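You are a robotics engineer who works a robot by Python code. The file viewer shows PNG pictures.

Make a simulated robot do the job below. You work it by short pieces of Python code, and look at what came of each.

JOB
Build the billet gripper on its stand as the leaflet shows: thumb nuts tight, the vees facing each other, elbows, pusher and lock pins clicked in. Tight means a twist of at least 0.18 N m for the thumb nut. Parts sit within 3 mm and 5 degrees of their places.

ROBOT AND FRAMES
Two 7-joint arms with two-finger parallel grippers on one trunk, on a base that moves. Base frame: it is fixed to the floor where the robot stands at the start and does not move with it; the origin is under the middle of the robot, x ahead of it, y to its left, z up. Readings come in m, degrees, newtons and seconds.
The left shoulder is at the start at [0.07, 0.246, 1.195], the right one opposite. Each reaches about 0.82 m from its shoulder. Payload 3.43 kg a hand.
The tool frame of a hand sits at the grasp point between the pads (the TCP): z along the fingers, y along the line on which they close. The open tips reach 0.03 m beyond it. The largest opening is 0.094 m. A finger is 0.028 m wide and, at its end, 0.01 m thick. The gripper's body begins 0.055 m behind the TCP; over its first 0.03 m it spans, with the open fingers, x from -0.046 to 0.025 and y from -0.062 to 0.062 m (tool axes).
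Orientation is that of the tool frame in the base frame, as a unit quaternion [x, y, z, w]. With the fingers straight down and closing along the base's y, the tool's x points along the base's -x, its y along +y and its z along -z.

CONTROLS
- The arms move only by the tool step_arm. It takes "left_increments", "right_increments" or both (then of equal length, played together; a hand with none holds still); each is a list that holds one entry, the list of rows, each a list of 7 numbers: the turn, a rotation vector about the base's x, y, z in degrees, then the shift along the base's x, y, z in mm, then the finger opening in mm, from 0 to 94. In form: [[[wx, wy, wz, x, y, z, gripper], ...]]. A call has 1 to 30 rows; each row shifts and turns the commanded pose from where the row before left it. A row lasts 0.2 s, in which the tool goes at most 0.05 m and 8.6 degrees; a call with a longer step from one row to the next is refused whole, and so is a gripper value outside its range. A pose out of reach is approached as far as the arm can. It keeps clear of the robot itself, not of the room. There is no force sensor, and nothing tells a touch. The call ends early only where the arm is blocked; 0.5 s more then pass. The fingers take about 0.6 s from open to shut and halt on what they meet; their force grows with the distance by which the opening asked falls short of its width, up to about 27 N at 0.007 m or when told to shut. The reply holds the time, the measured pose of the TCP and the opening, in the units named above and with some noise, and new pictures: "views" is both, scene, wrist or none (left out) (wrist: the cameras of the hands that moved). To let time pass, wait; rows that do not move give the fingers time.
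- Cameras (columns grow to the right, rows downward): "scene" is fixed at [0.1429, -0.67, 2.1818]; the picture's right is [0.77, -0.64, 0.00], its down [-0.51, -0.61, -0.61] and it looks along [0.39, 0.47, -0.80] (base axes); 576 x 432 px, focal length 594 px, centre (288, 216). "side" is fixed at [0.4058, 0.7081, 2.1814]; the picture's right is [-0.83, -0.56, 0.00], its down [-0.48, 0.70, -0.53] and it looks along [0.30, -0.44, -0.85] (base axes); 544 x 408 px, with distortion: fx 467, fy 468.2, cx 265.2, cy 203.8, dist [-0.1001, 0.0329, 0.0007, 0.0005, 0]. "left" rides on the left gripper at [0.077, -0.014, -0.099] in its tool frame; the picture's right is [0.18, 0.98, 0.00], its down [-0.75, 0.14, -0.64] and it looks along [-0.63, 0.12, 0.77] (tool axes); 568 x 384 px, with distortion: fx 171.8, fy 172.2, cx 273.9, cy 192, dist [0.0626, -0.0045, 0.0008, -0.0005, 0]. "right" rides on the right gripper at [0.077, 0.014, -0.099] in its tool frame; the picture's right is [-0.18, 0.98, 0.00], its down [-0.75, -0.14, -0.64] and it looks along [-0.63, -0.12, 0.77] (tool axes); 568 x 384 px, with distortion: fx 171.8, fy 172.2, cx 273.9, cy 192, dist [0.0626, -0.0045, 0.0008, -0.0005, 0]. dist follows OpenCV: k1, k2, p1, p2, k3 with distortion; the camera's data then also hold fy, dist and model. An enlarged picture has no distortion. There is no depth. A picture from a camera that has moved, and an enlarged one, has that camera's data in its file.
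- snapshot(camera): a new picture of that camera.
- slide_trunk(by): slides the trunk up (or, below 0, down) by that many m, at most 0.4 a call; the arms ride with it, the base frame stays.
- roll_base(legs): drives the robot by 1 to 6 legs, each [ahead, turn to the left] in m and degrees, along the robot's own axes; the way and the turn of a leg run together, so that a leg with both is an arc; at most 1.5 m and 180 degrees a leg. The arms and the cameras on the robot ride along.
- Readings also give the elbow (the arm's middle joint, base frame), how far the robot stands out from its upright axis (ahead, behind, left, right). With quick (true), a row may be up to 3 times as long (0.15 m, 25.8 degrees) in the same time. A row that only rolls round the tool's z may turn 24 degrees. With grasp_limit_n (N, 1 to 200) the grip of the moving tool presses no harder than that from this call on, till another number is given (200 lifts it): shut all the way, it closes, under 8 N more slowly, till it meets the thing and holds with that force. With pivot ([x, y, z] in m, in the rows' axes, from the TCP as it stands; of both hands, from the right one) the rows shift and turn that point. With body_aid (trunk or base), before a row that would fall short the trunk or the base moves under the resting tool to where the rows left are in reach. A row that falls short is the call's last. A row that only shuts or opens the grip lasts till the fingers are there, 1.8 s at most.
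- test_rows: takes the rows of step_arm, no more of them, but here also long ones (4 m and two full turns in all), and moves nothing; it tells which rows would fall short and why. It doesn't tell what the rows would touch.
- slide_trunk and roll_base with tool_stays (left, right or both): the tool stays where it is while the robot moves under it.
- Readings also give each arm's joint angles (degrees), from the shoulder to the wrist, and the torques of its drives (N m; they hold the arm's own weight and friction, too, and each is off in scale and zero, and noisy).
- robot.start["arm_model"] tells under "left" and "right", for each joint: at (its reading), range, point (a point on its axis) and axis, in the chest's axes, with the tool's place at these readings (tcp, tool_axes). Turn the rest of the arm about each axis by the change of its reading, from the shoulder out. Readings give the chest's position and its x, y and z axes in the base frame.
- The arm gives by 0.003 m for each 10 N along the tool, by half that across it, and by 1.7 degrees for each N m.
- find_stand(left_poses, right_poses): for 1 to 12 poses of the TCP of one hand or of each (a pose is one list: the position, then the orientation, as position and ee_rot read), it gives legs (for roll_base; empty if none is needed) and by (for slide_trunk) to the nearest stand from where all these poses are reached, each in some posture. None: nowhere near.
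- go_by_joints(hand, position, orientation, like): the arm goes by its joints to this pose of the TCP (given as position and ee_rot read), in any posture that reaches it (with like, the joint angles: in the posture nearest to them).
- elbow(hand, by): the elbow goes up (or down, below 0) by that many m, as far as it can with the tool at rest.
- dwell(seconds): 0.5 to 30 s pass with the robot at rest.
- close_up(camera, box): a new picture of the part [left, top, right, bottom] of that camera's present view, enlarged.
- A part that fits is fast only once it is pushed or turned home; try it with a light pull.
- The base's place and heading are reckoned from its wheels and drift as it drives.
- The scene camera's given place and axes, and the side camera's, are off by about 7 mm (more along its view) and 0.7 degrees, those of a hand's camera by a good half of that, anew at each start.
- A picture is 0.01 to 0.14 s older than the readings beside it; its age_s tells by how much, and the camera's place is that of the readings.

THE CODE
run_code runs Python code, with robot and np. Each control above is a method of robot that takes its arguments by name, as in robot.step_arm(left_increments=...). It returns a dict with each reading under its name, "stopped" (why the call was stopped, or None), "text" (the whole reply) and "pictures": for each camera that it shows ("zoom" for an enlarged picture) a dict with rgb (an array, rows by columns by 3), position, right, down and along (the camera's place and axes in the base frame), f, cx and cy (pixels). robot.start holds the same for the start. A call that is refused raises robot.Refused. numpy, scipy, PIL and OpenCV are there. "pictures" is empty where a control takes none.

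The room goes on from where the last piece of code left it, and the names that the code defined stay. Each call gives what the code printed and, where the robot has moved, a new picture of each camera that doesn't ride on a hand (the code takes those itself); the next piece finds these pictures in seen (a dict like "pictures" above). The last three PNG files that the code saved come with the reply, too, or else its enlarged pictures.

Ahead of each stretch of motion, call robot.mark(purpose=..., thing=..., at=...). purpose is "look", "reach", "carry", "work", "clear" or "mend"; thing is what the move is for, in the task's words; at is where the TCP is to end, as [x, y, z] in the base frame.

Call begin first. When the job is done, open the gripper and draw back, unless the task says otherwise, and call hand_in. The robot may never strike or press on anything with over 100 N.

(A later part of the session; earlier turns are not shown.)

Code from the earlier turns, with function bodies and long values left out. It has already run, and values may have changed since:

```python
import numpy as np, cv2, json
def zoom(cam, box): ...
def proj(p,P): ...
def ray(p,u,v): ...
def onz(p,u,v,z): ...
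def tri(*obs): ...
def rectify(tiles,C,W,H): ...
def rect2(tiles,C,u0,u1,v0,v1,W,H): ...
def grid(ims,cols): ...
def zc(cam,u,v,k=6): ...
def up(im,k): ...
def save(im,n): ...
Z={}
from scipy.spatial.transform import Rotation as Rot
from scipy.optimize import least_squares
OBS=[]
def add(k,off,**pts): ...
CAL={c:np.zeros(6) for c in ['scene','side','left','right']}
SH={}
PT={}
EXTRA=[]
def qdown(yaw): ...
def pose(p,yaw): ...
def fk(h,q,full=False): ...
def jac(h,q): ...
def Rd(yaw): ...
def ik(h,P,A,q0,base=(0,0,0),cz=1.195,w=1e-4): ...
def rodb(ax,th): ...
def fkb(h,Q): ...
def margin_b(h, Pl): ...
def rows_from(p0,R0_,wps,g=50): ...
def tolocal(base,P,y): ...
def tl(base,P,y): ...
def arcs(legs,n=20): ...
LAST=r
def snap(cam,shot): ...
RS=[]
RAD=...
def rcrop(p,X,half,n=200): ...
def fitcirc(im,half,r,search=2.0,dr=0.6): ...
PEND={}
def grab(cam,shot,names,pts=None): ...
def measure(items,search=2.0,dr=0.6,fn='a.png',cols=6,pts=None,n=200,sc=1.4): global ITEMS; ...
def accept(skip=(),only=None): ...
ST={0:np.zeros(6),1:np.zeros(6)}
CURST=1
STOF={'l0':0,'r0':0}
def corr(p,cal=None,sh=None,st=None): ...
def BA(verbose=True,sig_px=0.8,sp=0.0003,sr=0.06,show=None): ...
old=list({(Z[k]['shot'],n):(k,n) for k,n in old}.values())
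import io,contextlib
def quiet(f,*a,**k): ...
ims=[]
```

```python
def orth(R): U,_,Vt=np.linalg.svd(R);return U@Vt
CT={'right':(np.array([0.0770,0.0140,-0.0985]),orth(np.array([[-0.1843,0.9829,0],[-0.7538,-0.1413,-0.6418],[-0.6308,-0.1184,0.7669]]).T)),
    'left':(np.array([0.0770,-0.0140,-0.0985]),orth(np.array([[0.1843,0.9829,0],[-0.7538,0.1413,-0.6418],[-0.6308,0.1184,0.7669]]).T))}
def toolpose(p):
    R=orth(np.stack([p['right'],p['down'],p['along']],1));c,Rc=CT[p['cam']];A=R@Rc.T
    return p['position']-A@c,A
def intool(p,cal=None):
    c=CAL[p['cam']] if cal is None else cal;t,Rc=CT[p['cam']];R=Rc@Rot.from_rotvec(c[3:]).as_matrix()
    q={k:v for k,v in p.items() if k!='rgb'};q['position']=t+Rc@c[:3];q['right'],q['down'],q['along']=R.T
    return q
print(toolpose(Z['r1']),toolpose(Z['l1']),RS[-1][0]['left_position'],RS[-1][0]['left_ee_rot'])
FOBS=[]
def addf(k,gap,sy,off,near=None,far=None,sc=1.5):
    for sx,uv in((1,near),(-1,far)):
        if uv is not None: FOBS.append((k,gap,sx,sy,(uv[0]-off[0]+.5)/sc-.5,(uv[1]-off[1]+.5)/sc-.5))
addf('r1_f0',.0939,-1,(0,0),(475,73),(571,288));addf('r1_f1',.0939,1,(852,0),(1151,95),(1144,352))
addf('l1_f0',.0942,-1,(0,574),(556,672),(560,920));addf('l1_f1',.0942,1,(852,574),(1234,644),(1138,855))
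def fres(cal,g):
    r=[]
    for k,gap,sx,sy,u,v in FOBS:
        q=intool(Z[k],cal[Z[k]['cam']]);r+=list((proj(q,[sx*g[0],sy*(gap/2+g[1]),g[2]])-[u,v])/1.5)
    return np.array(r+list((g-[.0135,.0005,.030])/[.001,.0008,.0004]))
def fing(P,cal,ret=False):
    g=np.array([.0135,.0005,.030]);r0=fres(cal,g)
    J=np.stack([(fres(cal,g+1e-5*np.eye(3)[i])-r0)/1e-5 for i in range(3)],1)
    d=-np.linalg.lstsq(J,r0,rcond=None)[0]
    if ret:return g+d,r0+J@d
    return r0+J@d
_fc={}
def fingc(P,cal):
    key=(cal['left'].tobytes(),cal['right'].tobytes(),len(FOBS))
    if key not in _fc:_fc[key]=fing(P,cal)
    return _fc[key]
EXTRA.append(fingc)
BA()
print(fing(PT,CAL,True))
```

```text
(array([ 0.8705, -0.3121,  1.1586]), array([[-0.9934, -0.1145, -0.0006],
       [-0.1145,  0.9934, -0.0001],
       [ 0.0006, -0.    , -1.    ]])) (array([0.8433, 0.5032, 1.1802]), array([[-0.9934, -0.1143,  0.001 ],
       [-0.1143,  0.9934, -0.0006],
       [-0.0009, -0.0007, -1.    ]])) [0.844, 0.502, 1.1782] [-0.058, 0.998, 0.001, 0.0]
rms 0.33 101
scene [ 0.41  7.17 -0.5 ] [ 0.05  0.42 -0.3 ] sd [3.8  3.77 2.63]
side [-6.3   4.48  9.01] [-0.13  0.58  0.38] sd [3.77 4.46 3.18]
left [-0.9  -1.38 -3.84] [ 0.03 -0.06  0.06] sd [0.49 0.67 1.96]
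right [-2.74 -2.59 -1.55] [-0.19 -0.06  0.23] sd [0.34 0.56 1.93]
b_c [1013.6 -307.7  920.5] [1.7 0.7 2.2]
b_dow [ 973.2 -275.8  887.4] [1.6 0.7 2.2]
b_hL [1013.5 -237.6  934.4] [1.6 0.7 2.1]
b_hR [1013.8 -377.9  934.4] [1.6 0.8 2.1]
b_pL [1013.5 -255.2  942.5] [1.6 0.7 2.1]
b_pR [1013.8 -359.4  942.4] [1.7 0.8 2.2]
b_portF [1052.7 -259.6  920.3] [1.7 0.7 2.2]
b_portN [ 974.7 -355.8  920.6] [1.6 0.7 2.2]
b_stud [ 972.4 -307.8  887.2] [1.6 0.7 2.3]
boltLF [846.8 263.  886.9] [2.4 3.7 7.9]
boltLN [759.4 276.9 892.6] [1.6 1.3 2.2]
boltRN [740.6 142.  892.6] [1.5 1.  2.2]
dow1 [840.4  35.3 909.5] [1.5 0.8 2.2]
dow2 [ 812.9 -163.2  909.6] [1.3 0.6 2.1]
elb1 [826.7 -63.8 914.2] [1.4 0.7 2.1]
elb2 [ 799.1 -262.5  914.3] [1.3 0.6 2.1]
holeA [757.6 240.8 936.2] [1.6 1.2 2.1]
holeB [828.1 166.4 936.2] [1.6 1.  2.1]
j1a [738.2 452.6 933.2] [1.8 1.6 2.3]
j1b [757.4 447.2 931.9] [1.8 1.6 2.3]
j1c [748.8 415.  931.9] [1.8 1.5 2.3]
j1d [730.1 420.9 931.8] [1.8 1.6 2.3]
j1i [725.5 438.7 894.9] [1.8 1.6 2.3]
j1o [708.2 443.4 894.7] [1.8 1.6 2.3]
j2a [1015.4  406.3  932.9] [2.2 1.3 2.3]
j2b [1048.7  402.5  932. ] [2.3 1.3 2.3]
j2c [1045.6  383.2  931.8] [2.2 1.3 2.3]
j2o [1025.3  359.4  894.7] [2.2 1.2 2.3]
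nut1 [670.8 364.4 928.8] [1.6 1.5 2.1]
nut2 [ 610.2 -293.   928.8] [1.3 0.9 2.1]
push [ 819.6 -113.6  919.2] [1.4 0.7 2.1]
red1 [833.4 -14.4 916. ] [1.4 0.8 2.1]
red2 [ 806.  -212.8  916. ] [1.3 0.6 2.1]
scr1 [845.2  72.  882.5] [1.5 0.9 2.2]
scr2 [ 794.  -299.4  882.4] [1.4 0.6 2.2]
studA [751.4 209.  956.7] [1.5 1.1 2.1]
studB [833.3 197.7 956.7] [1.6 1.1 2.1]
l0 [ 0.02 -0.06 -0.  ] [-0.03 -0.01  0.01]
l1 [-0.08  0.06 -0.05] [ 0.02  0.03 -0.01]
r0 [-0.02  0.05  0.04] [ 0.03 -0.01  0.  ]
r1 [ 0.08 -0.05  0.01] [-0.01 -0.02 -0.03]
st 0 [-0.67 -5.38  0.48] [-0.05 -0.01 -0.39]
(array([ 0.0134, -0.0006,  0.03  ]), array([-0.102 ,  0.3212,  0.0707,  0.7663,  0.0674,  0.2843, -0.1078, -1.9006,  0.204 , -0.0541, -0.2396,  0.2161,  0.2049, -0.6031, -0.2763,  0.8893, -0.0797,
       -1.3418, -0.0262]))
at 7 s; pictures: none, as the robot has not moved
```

```python
from scipy.spatial.transform import Slerp
for h in CT: CT[h][0][2]=-0.099
CMD={'right':[np.array([0.8707,-0.312,1.158]),Rd(6.55),94.],'left':[np.array([0.8434,0.5026,1.1783]),Rd(6.55),94.]}
def blendpath(P,rb):
    P=[np.array(p,float) for p in P];out=[P[0]]
    for i in range(1,len(P)-1):
        a,b,c=P[i-1],P[i],P[i+1];la,lc=np.linalg.norm(b-a),np.linalg.norm(c-b)
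        r=rb[i-1] if np.ndim(rb) else rb
        ra=min(r,la*(1 if i==1 else .5));rc=min(r,lc*(1 if i==len(P)-2 else .5))
        s=b+(a-b)/la*ra;e=b+(c-b)/lc*rc
        out+=[(1-t)**2*s+2*t*(1-t)*b+t*t*e for t in np.linspace(0,1,15)]
    out.append(P[-1]);return np.array(out)
def plan(h,pts,R=None,gap=None,v=42,rb=0.04,rspan=(0,1),gat=0.0,v0=12,v1=8,acc=14,wmax=8.0,yawturn=None,start=None):
    p0,R0_,g0=start or CMD[h];R=R0_ if R is None else R;gap=g0 if gap is None else gap
    C=blendpath([p0]+list(pts),rb);s=np.concatenate([[0],np.cumsum(np.linalg.norm(np.diff(C,axis=0),axis=1))])*1e3;L=s[-1]
    rv=Rot.from_matrix(R@R0_.T).as_rotvec(degrees=True)
    if yawturn is not None: rv=np.array([0,0,yawturn],float)
    ang=np.linalg.norm(rv)
    for n in range(1,90):
        st=np.minimum(np.minimum(v0+acc*np.arange(n),v1+acc*np.arange(n)[::-1]),v).astype(float)
        if st.sum()<L:continue
        u=np.concatenate([[0],np.cumsum(st)])/st.sum()
        w=np.clip((u-rspan[0])/(rspan[1]-rspan[0]),0,1)
        if np.diff(w).max()*ang<=wmax:break
    Pp=np.stack([np.interp(u*L,s+np.arange(len(s))*1e-9,C[:,k]) for k in range(3)],1) if L>0 else np.tile(p0,(n+1,1))
    return [[float(x) for x in list(rv*(w[i+1]-w[i]))+list((Pp[i+1]-Pp[i])*1e3)+[gap if u[i+1]>=gat else g0]] for i in range(n)]
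def endof(h,rows,start=None):
    p,R,g=start or CMD[h];p=p.copy()
    for r in rows: p=p+np.array(r[3:6])*1e-3;R=Rot.from_rotvec(r[:3],degrees=True).as_matrix()@R;g=r[6]
    return [p,R,g]
LOG=[]
def report(h,r):
    p,R,g=CMD[h];d=(np.array(r[h+'_position'])-p)*1e3
    e=(Rot.from_quat(r[h+'_ee_rot'])*Rot.from_matrix(R).inv()).as_rotvec(degrees=True)
    print(f"t={r['clock']} {h} cmd {np.round(p*1e3,1)} meas-cmd {np.round(d,1)} rot {np.round(e,2)} gap {r[h+'_finger_gap']*1e3:.1f} stopped {r['stopped']}")
    print('   q',r[h+'_joint angles'],'tau',r[h+'_joint torques'],'chest z',r['chest position'][2])
def run(h,rows,test=True,rep=True,**kw):
    global LAST
    for i in range(0,len(rows),30):
        rr=rows[i:i+30]
        if test:
            t=robot.test_rows(**{h+'_increments':[rr]})['text']
            if 'every row is in reach' not in t: raise RuntimeError(t)
        r=robot.step_arm(**{h+'_increments':[rr]},**kw);LAST=r
        CMD[h]=endof(h,rr);LOG.append((h,CMD[h][0].copy(),CMD[h][1].copy(),r))
        if rep or r['stopped']:report(h,r)
        if r['stopped'] or 'short' in r['text']: print(r['text']);raise RuntimeError('stopped')
    return r
def mark(purpose,thing,at): robot.mark(purpose=purpose,thing=thing,at=[round(float(x),4) for x in at])
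YS=-7.8
tgt=PT['dow1']+[0,0,0.056]
rows=plan('right',[tgt+[0,-0.02,0.04],tgt],Rd(YS),30,rb=0.05,rspan=(0,.85))
print(np.round(rows,1))
mark('reach','dowel pin',PT['dow1']+[0,0,0.021])
run('right',rows)
p=snap('right','r2');print(toolpose(p)[0]-CMD['right'][0]);save(up(p['rgb'],2),'a.png')
```

```text
[[  0.    0.   -0.5  -0.9  10.   -4.7  30. ]
 [  0.    0.   -1.   -2.   21.6 -10.1  30. ]
 [  0.    0.   -1.5  -3.1  33.3 -15.5  30. ]
 [  0.    0.   -1.6  -3.2  35.  -16.3  30. ]
 [  0.    0.   -1.6  -3.2  35.  -16.3  30. ]
 [  0.    0.   -1.6  -3.2  35.  -16.3  30. ]
 [  0.    0.   -1.6  -3.2  35.  -16.3  30. ]
 [  0.    0.   -1.6  -3.2  35.  -16.3  30. ]
 [  0.    0.   -1.6  -3.2  35.  -16.3  30. ]
 [  0.    0.   -1.6  -2.9  33.6 -18.8  30. ]
 [  0.    0.   -0.   -1.5  24.1 -22.6  30. ]
 [  0.    0.   -0.   -0.4  11.5 -16.7  30. ]
 [  0.    0.   -0.   -0.    3.5  -6.5  30. ]]
t=10.1 right cmd [840.4  35.3 965.5] meas-cmd [ 1.8  0.3 -0.4] rot [-0.24 -0.1   0.35] gap 29.8 stopped None
   q [150.0, -12.9, 0.4, 119.3, 30.3, -36.8, 12.4] tau [13.89, 2.99, -1.37, -6.1, 0.06, -0.03, 0.03] chest z 1.1942
[ 0.001   0.0019 -0.0011]
at 10 s; pictures: scene, side, a.png
```

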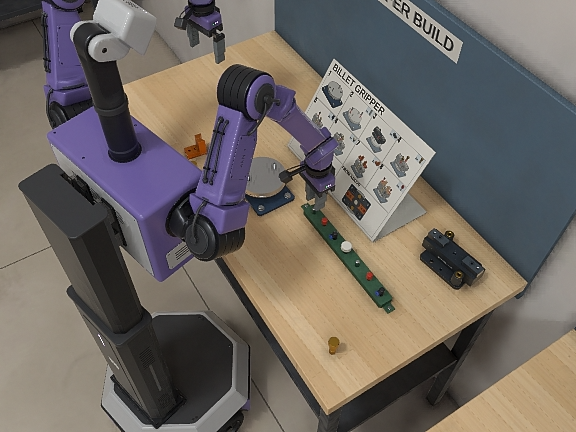

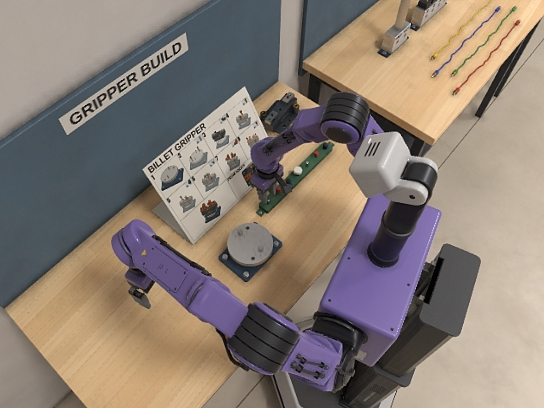

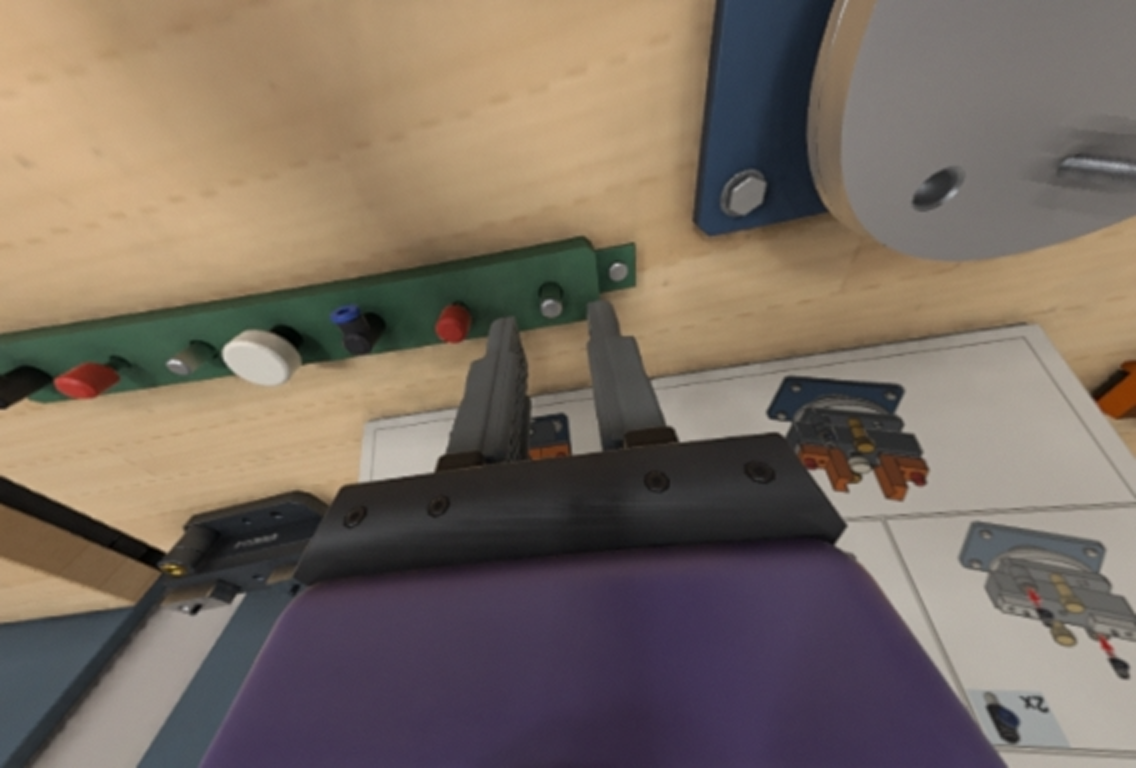

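```python
it=grab('right','r2',['dow1','red1','elb1','push','dow2','scr1','boltRF','holeB'])
measure(it,search=4,dr=0,cols=4)
z=zc('right',278,178);z['cam']='right';z['shot']='r2';Z['r2_f']=z
def br(im,g=0.7): return np.clip(255*(im/255.)**g,0,255).astype(np.uint8)
save(up(br(z['rgb']),3),'b.png')
g=fing(PT,CAL,True)[0]
for sx in(1,-1):
    for sy in(-1,1):print(sx,sy,proj(intool(z),[sx*g[0],sy*(0.0149+g[1]),g[2]])*3+1)
```

```text
0 r2_dow1 dow1 0.06 0.29 r 5.0 s 1.18
1 r2_red1 red1 -0.14 0.75 r 7.5 s 0.73
2 r2_elb1 elb1 0.18 0.39 r 7.0 s 0.6
3 r2_push push 0.57 0.68 r 14.1 s 0.86
4 r2_dow2 dow2 1.23 0.06 r 5.0 s 0.58
5 r2_scr1 scr1 0.15 0.11 r 4.6 s 1.06
6 r2_boltRF boltRF -2.32 -0.15 r 6.7 s 0.89
7 r2_holeB holeB -0.13 -0.6 r 6.0 s 0.63
1 -1 [491.0779 212.7961]
1 1 [1107.3953  105.7942]
-1 -1 [619.0715 667.0459]
-1 1 [1171.5235  581.5553]
at 10 s; pictures: a.png, b.png
```

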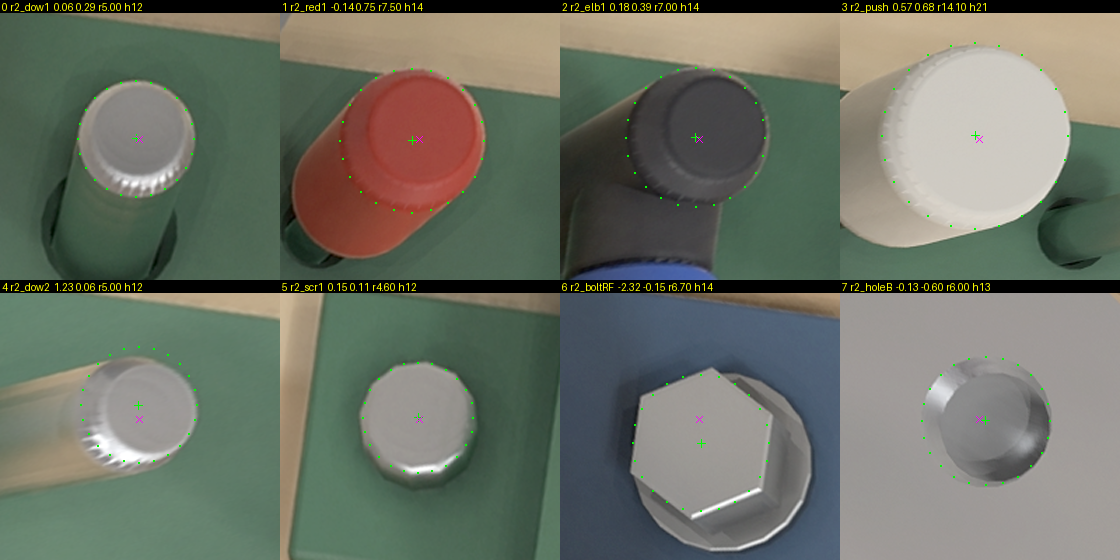

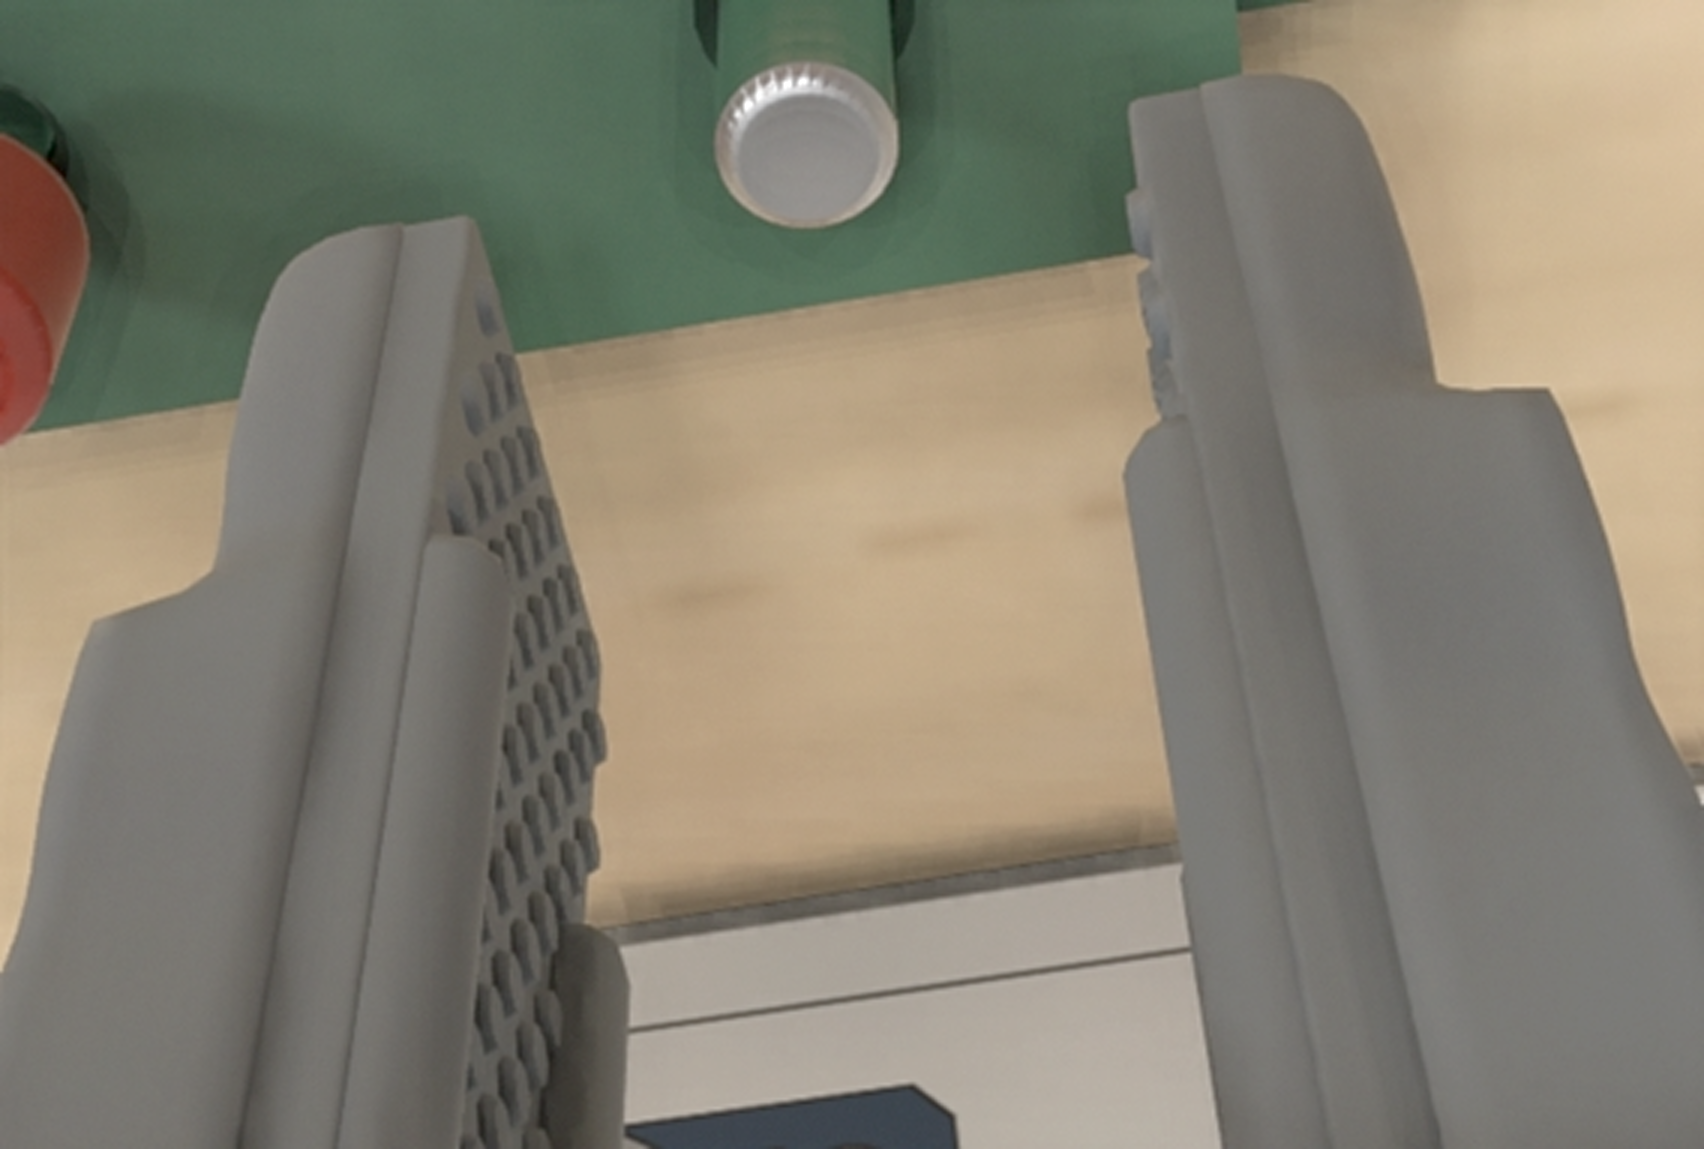

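```python
accept(skip=(4,))
addf('r2_f',.0298,-1,(0,0),(470,214),(603,665),sc=3);addf('r2_f',.0298,1,(0,0),(1128,101),None,sc=3)
RD={}
def note_shot(shot,h=None):
    # remember the reading and the commanded pose that go with a shot; start its pose from the mean of camera and TCP readings
    p=Z[shot];h=p['cam'];RD[shot]=(np.array(LAST[h+'_position']),CMD[h][0].copy(),CMD[h][1].copy())
note_shot('r2')
def snap(cam,shot):
    p=robot.snapshot(camera=cam)['pictures'][cam];p['cam']=cam;p['shot']=shot;Z[shot]=p;note_shot(shot);return p
def truetool(shot):
    q=corr(Z[shot]);t=intool(Z[shot])
    Rw=np.stack([q['right'],q['down'],q['along']],1);Rt=np.stack([t['right'],t['down'],t['along']],1)
    A=Rw@Rt.T;return q['position']-A@t['position'],A
def showtool(shot):
    P,A=truetool(shot);rd,c,Rc=RD[shot]
    print(shot,'true',np.round(P*1e3,2),'true-cmd',np.round((P-c)*1e3,2),'true-read',np.round((P-rd)*1e3,2),'rot-cmd',np.round(Rot.from_matrix(A@Rc.T).as_rotvec(degrees=True),2))
BA(sp=0.0007,sr=0.08,show=('dow','hole','stud','scr','bolt'))
print(fing(PT,CAL,True));showtool('r2')
P,A=truetool('r2');print(A.T@(PT['dow1']-P)*1e3)
# rack top: rim of the dowel's socket
z=Z['r2_dow1'];ims=[]
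for zz in (0.891,0.893,0.895,0.897):
    X=PT['dow1'].copy();X[2]=zz;im=br(rcrop(z,X,12,300),0.6);cv2.circle(im,(150,150),75,(255,0,255),1);ims.append(im)
save(grid(ims,4),'a.png')
```

```text
rms 0.33 109
scene [-1.91  5.51 -3.36] [ 0.02  0.44 -0.3 ] sd [3.46 3.68 2.52]
side [-4.67  5.13  6.37] [-0.1   0.56  0.39] sd [3.56 4.2  2.99]
left [-1.04 -1.23 -7.37] [ 0.01 -0.02  0.06] sd [0.51 0.64 0.8 ]
right [-2.74 -2.31 -4.94] [-0.17 -0.08  0.24] sd [0.29 0.51 0.85]
boltLF [843.8 264.8 893. ] [2.6 3.4 8. ]
boltLN [757.8 277.3 894.9] [1.  1.  1.2]
boltRF [824.6 130.9 894.2] [1.3 1.3 2.6]
boltRN [739.  142.3 894.9] [0.8 0.8 1.2]
dow1 [838.8  35.7 911.9] [0.8 0.6 1.2]
dow2 [ 811.3 -162.9  912. ] [0.8 0.6 1.1]
holeA [755.9 241.2 938.5] [0.9 0.9 1.1]
holeB [826.4 166.7 938.5] [0.8 0.8 1.1]
scr1 [843.7  72.4 884.8] [0.9 0.7 1.2]
scr2 [ 792.3 -299.1  884.8] [0.9 0.7 1.2]
studA [749.7 209.4 959.1] [1.  0.9 1.1]
studB [831.6 198.1 959.1] [1.  0.8 1.1]
l0 [ 0.05 -0.06 -0.  ] [-0.03 -0.02  0.02]
l1 [-0.36  0.24 -0.2 ] [ 0.03  0.04 -0.01]
r0 [-0.06  0.04  0.13] [ 0.02 -0.01 -0.01]
r1 [ 0.47  0.07 -0.17] [ 0.   -0.02 -0.02]
r2 [-0.08 -0.29  0.27] [ 0.01 -0.   -0.03]
st 0 [-0.65 -4.95  0.27] [-0.04 -0.02 -0.38]
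(array([0.0137, 0.0006, 0.03  ]), array([-0.2981,  0.1198, -0.1128,  0.5074,  0.1835, -0.1294,  0.0576, -2.3319,  0.156 ,  0.0077, -0.3281,  0.1368,  0.2289, -0.5001, -0.2392,  0.8174,  0.752 ,
        0.2536,  0.0652,  0.8265, -0.6158,  0.1686,  0.2491,  0.1841,  0.0999]))
r2 true [841.36  36.85 964.72] true-cmd [ 0.95  1.54 -0.81] true-read [-0.84  1.25 -0.38] rot-cmd [-0.1  -0.09  0.26]
[ 2.4901 -1.3726 52.8619]
at 10 s; pictures: a.png
```

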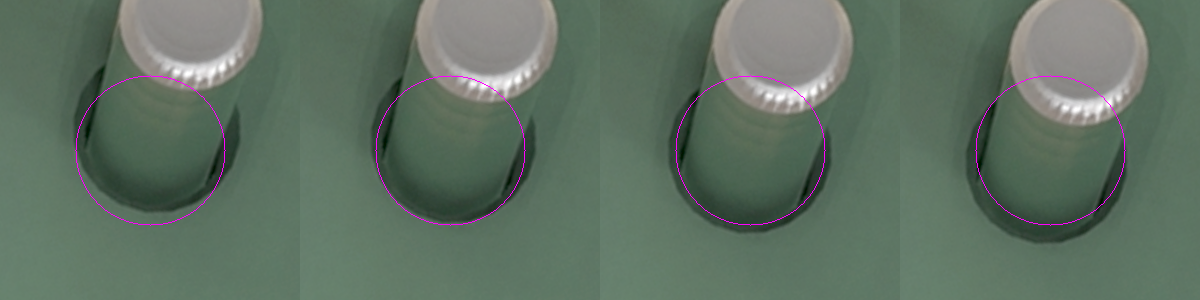

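```python
def delta(shot,Xtool_target,Xworld):
    P,A=truetool(shot);return np.asarray(Xworld)-(P+A@np.asarray(Xtool_target))
def grip(h,g,**kw): return run(h,[[0,0,0,0,0,0,float(g)]],test=False,**kw)
d=delta('r2',[0,0,0.020],PT['dow1']);print(d)
c=CMD['right'][0]
rows=plan('right',[c+[d[0],d[1],-0.014],c+d],v=14,v0=6,v1=3,acc=5,rb=0.006)
mark('reach','dowel pin',c+d)
run('right',rows+[[0,0,0,0,0,0,30.]])
p=snap('right','r3');z=zc('right',278,185);z['cam']='right';z['shot']='r3';Z['r3_f']=z
grip('right',0)
z2=zc('right',278,185)
save(grid([up(br(z['rgb']),1.5),up(br(z2['rgb']),1.5)],2),'a.png')
```

```text
[-0.0026 -0.0011 -0.0329]
t=11.6 right cmd [837.8  34.2 932.7] meas-cmd [ 0.6 -0.7 -0.6] rot [-0.12 -0.11  0.35] gap 29.8 stopped None
   q [144.5, -12.0, 0.4, 118.9, 29.5, -30.7, 9.8] tau [14.42, 2.88, -1.49, -5.67, 0.01, -0.03, 0.04] chest z 1.1942
t=12.1 right cmd [837.8  34.2 932.7] meas-cmd [ 0.7 -0.4 -0.8] rot [-0.12 -0.11  0.35] gap 8.6 stopped None
   q [144.5, -12.0, 0.4, 118.9, 29.5, -30.7, 9.8] tau [14.68, 2.34, -1.55, -5.5, 0.03, -0.09, 0.1] chest z 1.1942
at 12 s; pictures: scene, side, a.png
```

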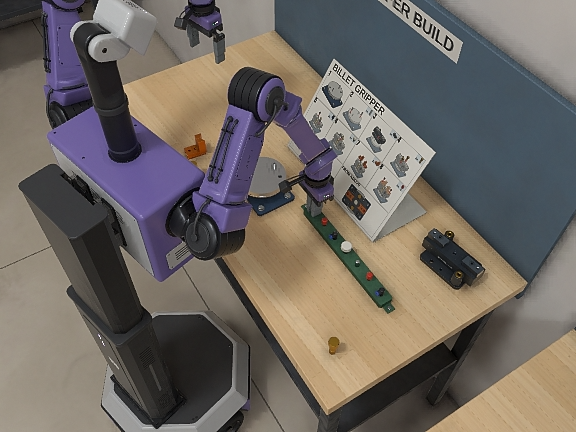

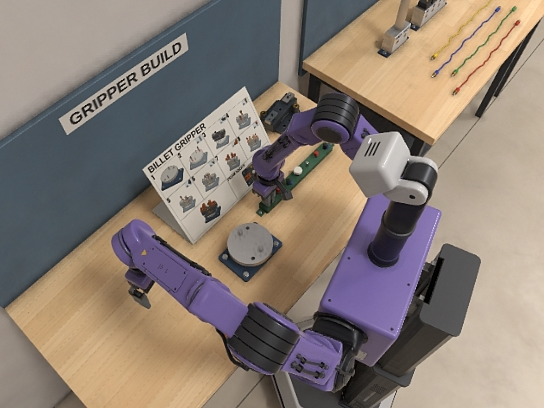

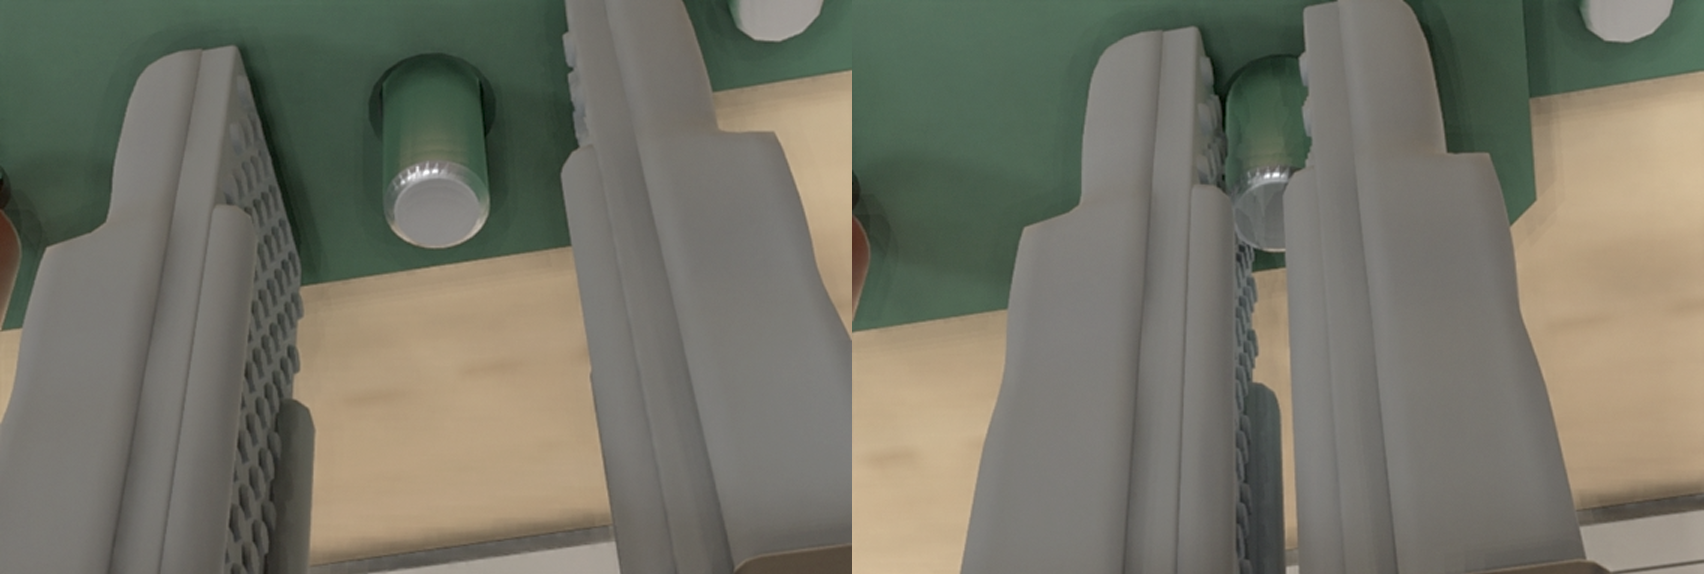

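```python
it=grab('right','r4',['red1','elb1','push','scr1','boltRF','boltRN'])
z2['cam']='right';z2['shot']='r4';Z['r4_f']=z2
measure(it+[('r3_f','dow1')],search=2.5,dr=0,cols=4)
c=CMD['right'][0];hA=PT['holeA']
tgt=np.array([hA[0]-.001,hA[1],1.003])
rows=plan('right',[[c[0],c[1],1.02],[tgt[0],tgt[1],1.025],tgt],v=36,v0=6,v1=5,acc=9,rb=[0.05,0.02])
print(len(rows),robot.test_rows(right_increments=[rows])['text'])
```

```text
0 r4_red1 red1 0.54 -1.1 r 7.5 s 0.77
1 r4_elb1 elb1 0.86 -2.23 r 7.0 s 0.69
2 r4_push push 1.07 -2.72 r 14.1 s 0.72
3 r4_scr1 scr1 0.48 -0.48 r 4.6 s 0.93
4 r4_boltRF boltRF 0.3 -0.12 r 6.7 s 0.83
5 r3_f dow1 0.64 -0.74 r 5.0 s 0.98
13 every row is in reach
at 12 s; pictures: scene, side, a.png
```

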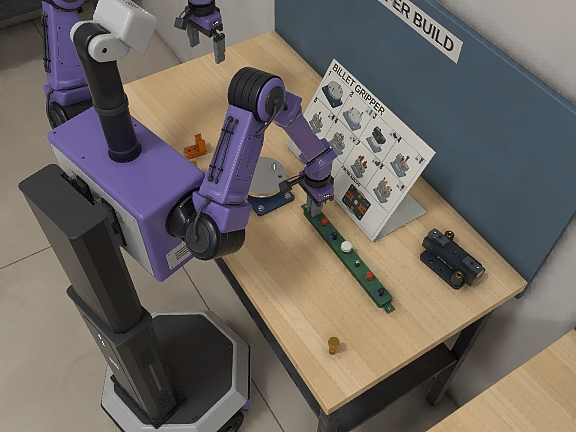

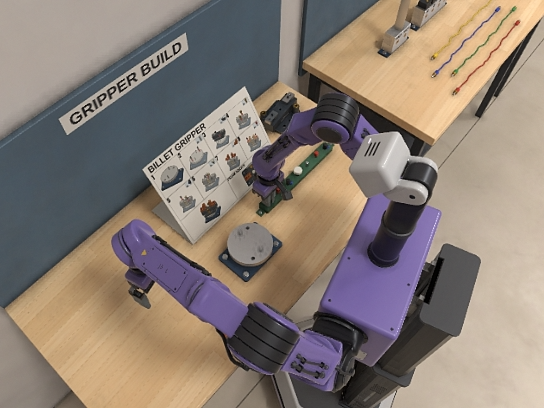

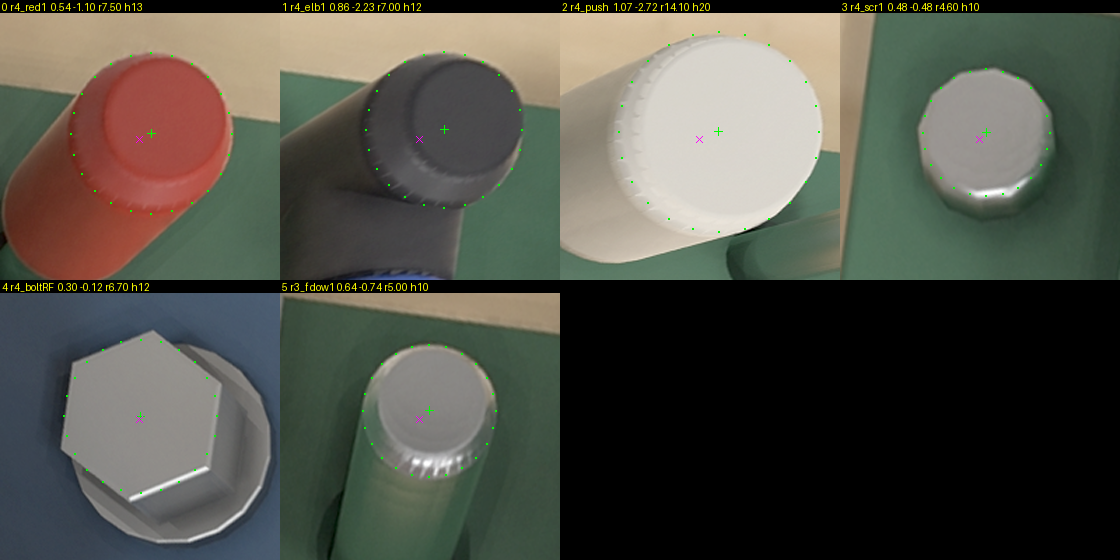

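```python
accept(only=(0,1,3,4))
mark('carry','dowel pin',[hA[0],hA[1],0.972])
run('right',rows)
p=snap('right','r5');z=zc('right',276,160);z['cam']='right';z['shot']='r5';Z['r5_f']=z
save(up(p['rgb'],2),'b.png');save(up(br(z['rgb']),2.5),'c.png')
it=grab('right','r5',['holeA','holeB','boltRN','boltLN','boltLF','boltRF','studA','studB','nut1','j1o','j1i','scr1'])
measure(it,search=3,dr=0,cols=6)
```

```text
t=15.2 right cmd [ 754.9  241.2 1003. ] meas-cmd [ 2.7  0.6 -0.7] rot [-0.12 -0.11  0.35] gap 8.6 stopped None
   q [152.3, -10.5, 39.3, 113.8, -3.9, -45.6, 77.7] tau [12.27, 7.11, 1.51, -6.65, 0.03, -0.01, 0.04] chest z 1.1943
0 r5_holeA holeA -2.33 -1.01 r 6.0 s 0.51
1 r5_holeB holeB -2.6 -0.64 r 6.0 s 0.56
2 r5_boltRN boltRN -1.86 -0.64 r 6.7 s 0.86
3 r5_boltLN boltLN -2.14 -1.19 r 6.7 s 0.77
4 r5_boltLF boltLF 0.61 -0.64 r 6.7 s 0.27
5 r5_boltRF boltRF -0.03 -0.98 r 6.7 s 0.06
6 r5_studA studA -0.15 -1.97 r 2.5 s 0.27
7 r5_studB studB 2.66 -0.21 r 2.5 s 0.22
8 r5_j1i j1i -2.22 -2.12 r 4.0 s 0.72
9 r5_scr1 scr1 -2.49 -0.35 r 4.6 s 0.85
at 15 s; pictures: scene, side, b.png, c.png, a.png
```

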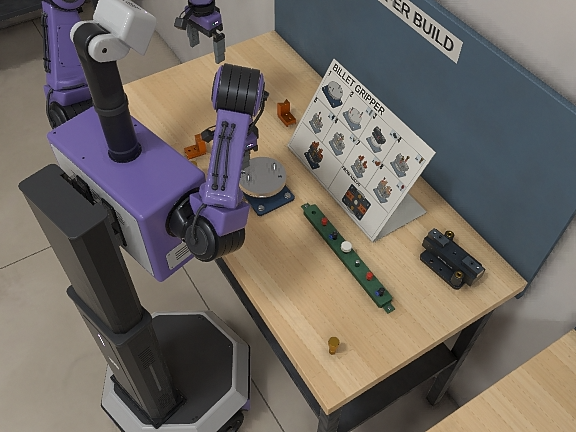

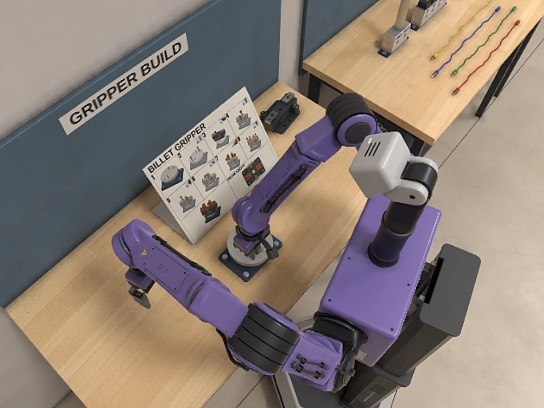

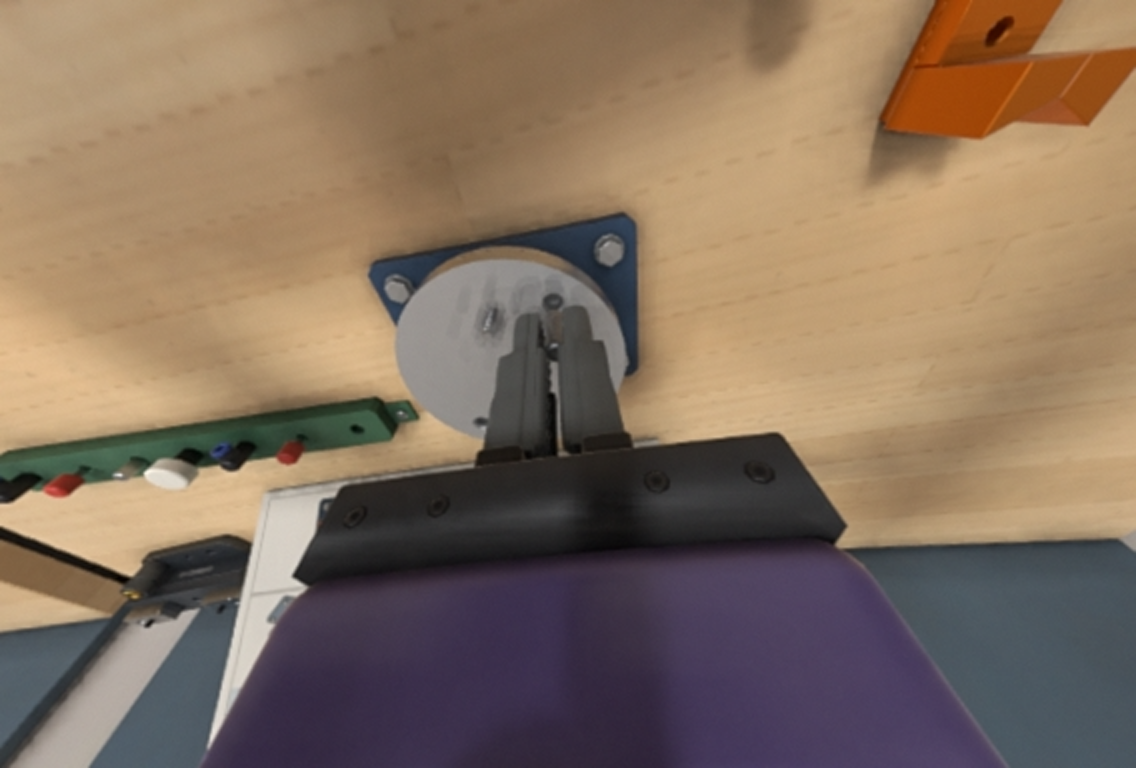

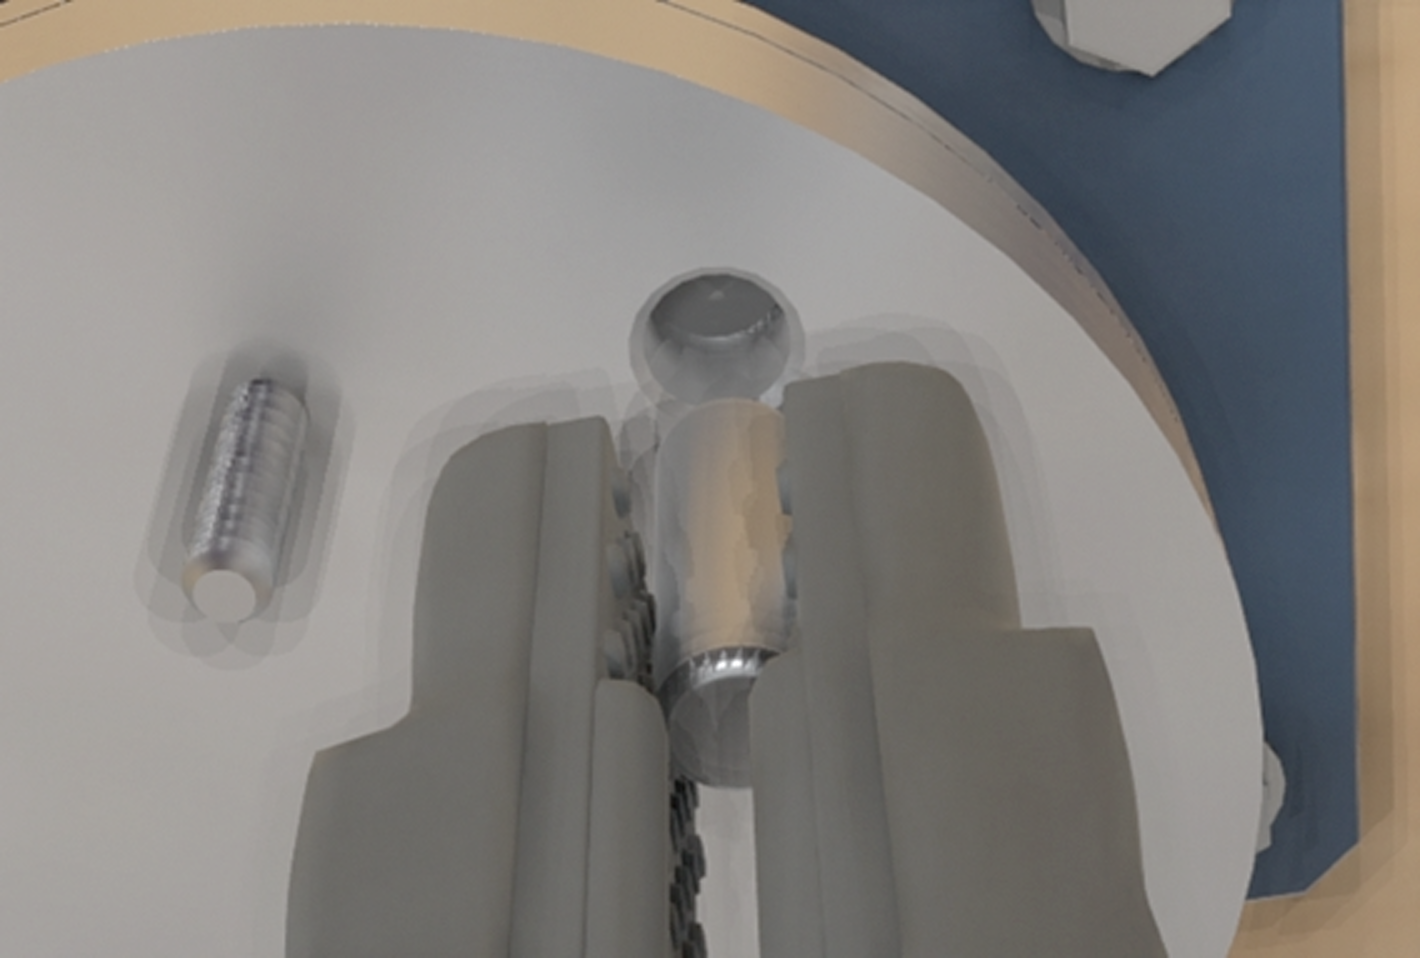

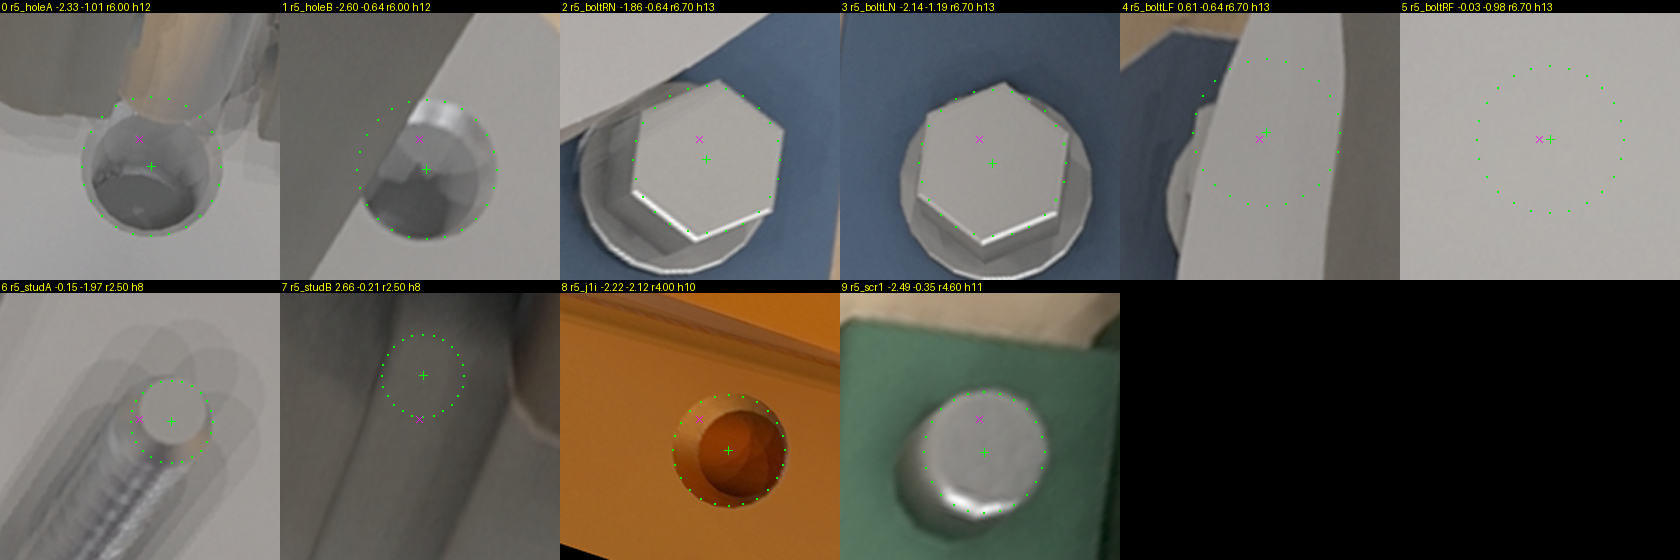

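```python
accept(only=(0,1,2,3,8,9))
RAD.update(studA=2.0,studB=2.0)
def addxy(k,nm,dx,dy):
    X=PEND[(k,nm)][0]+np.array([dx,dy,0])*1e-3;uv=proj(corr(Z[k]),X)
    OBS[:]=[o for o in OBS if not(Z[o[0]]['shot']==Z[k]['shot'] and o[1]==nm)];OBS.append((k,nm,*uv))
addxy('r5_studA','studA',0.45,-1.98)
OBS.append(('r3_f','dow1',*proj(corr(Z['r3_f']),PEND[('r3_f','dow1')][1])))
Z['r3_f']['shot']='r4'
EXTRA.append(lambda P,c:np.array([P['boltLF'][2]-P['boltRN'][2],P['boltRF'][2]-P['boltRN'][2],P['dow1'][2]-P['dow2'][2],P['elb1'][2]-P['elb2'][2]])/0.0002)
BA(sp=0.0012,sr=0.12,show=('dow','hole','stud','scr','bolt'))
for s in('r2','r4','r5'):showtool(s)
def circ(X,r,n=60,ax=None):
    t=np.linspace(0,2*np.pi,n);return np.asarray(X)+r*np.stack([np.cos(t),np.sin(t),0*t],1)
def overlay(k,tool=(),world=(),sc=2.5,g=0.7,crop=None):
    p=Z[k];im=up(br(p['rgb'],g),sc).copy()
    for L,q,col in((tool,intool(p) if p['cam'] in CT else None,(0,255,0)),(world,corr(p),(255,0,255))):
        for C in L:
            uv=(proj(q,C)+.5)*sc-.5
            for u,v in np.atleast_2d(uv): cv2.circle(im,(int(round(u*4)),int(round(v*4))),4,col,-1,cv2.LINE_AA,2)
    if crop:im=im[crop[1]:crop[3],crop[0]:crop[2]]
    return im
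P,A=truetool('r4');Xd=A.T@(PT['dow1']-P);print('dowel in tool',Xd*1e3)
save(overlay('r5_f',tool=[circ([Xd[0],0,Xd[2]],.005),circ([Xd[0],0,Xd[2]+.028],.005)],world=[circ(PT['holeA'],.006)],sc=4,crop=(700,350,1600,1350)),'a.png')
P,A=truetool('r5');print('hole in tool',A.T@(PT['holeA']-P)*1e3,A[:,2])
```

```text
rms 0.53 121
  out ('s_stand', 'studA') [ 2.5 -1.2]
  out ('l0_stand', 'studA') [-1.4  3.3]
  out ('r5_studA', 'studA') [ 0.1 -4.1]
scene [-0.04  4.92 -2.67] [-0.01  0.38 -0.38] sd [3.55 3.58 3.03]
side [-2.56  5.92  7.49] [-0.06  0.5   0.31] sd [3.37 4.13 3.16]
left [-0.95 -1.02 -7.45] [ 0.09 -0.05  0.04] sd [0.5  0.64 0.8 ]
right [-2.9  -2.61 -5.  ] [-0.28 -0.02  0.2 ] sd [0.3  0.51 0.85]
boltLF [842.5 264.9 895.1] [1.  0.9 1.2]
boltLN [757.1 276.7 895.1] [0.9 0.8 1.2]
boltRF [823.9 130.1 895.1] [0.9 0.7 1.2]
boltRN [738.6 141.8 895.1] [0.8 0.7 1.2]
dow1 [838.5  35.4 912.2] [0.8 0.7 1.1]
dow2 [ 811.4 -163.1  912.3] [0.9 0.8 1.1]
holeA [755.1 240.6 938.7] [0.8 0.8 1.1]
holeB [825.9 166.1 938.6] [0.8 0.7 1.1]
scr1 [843.3  71.9 885.2] [0.8 0.7 1.2]
scr2 [ 792.7 -299.3  885.2] [1.  0.9 1.2]
studA [750.3 208.3 959.8] [0.9 0.8 1.2]
studB [830.9 197.5 959.8] [0.9 0.8 1.2]
l0 [ 0.08 -0.27  0.17] [-0.03 -0.02  0.05]
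l1 [-0.87  0.02 -0.18] [ 0.01  0.06 -0.03]
r0 [-0.09  0.2   0.12] [ 0.01  0.02 -0.05]
r1 [ 0.58 -0.06 -0.09] [0.01 0.   0.01]
r2 [-0.32 -0.6   0.46] [-0.04  0.   -0.01]
r4 [ 0.06  0.09 -0.98] [0.09 0.02 0.01]
r5 [0.56 0.63 0.54] [-0.01 -0.14 -0.02]
st 0 [-0.65 -5.33  0.2 ] [-0.02  0.01 -0.3 ]
r2 true [841.12  36.48 964.92] true-cmd [ 0.71  1.17 -0.61] true-read [-1.08  0.88 -0.18] rot-cmd [-0.15 -0.08  0.27]
r4 true [838.08  34.8  930.84] true-cmd [ 0.27  0.58 -1.83] true-read [-0.42  1.   -1.06] rot-cmd [ 0.06 -0.11  0.33]
r5 true [ 754.37  241.43 1002.54] true-cmd [-0.57  0.23 -0.46] true-read [-3.23 -0.37  0.24] rot-cmd [ 0.04 -0.23  0.28]
dowel in tool [-0.2906  0.6536 18.5956]
hole in tool [-0.5999 -0.7866 63.8854] [ 0.004   0.0006 -1.    ]
at 15 s; pictures: a.png
```

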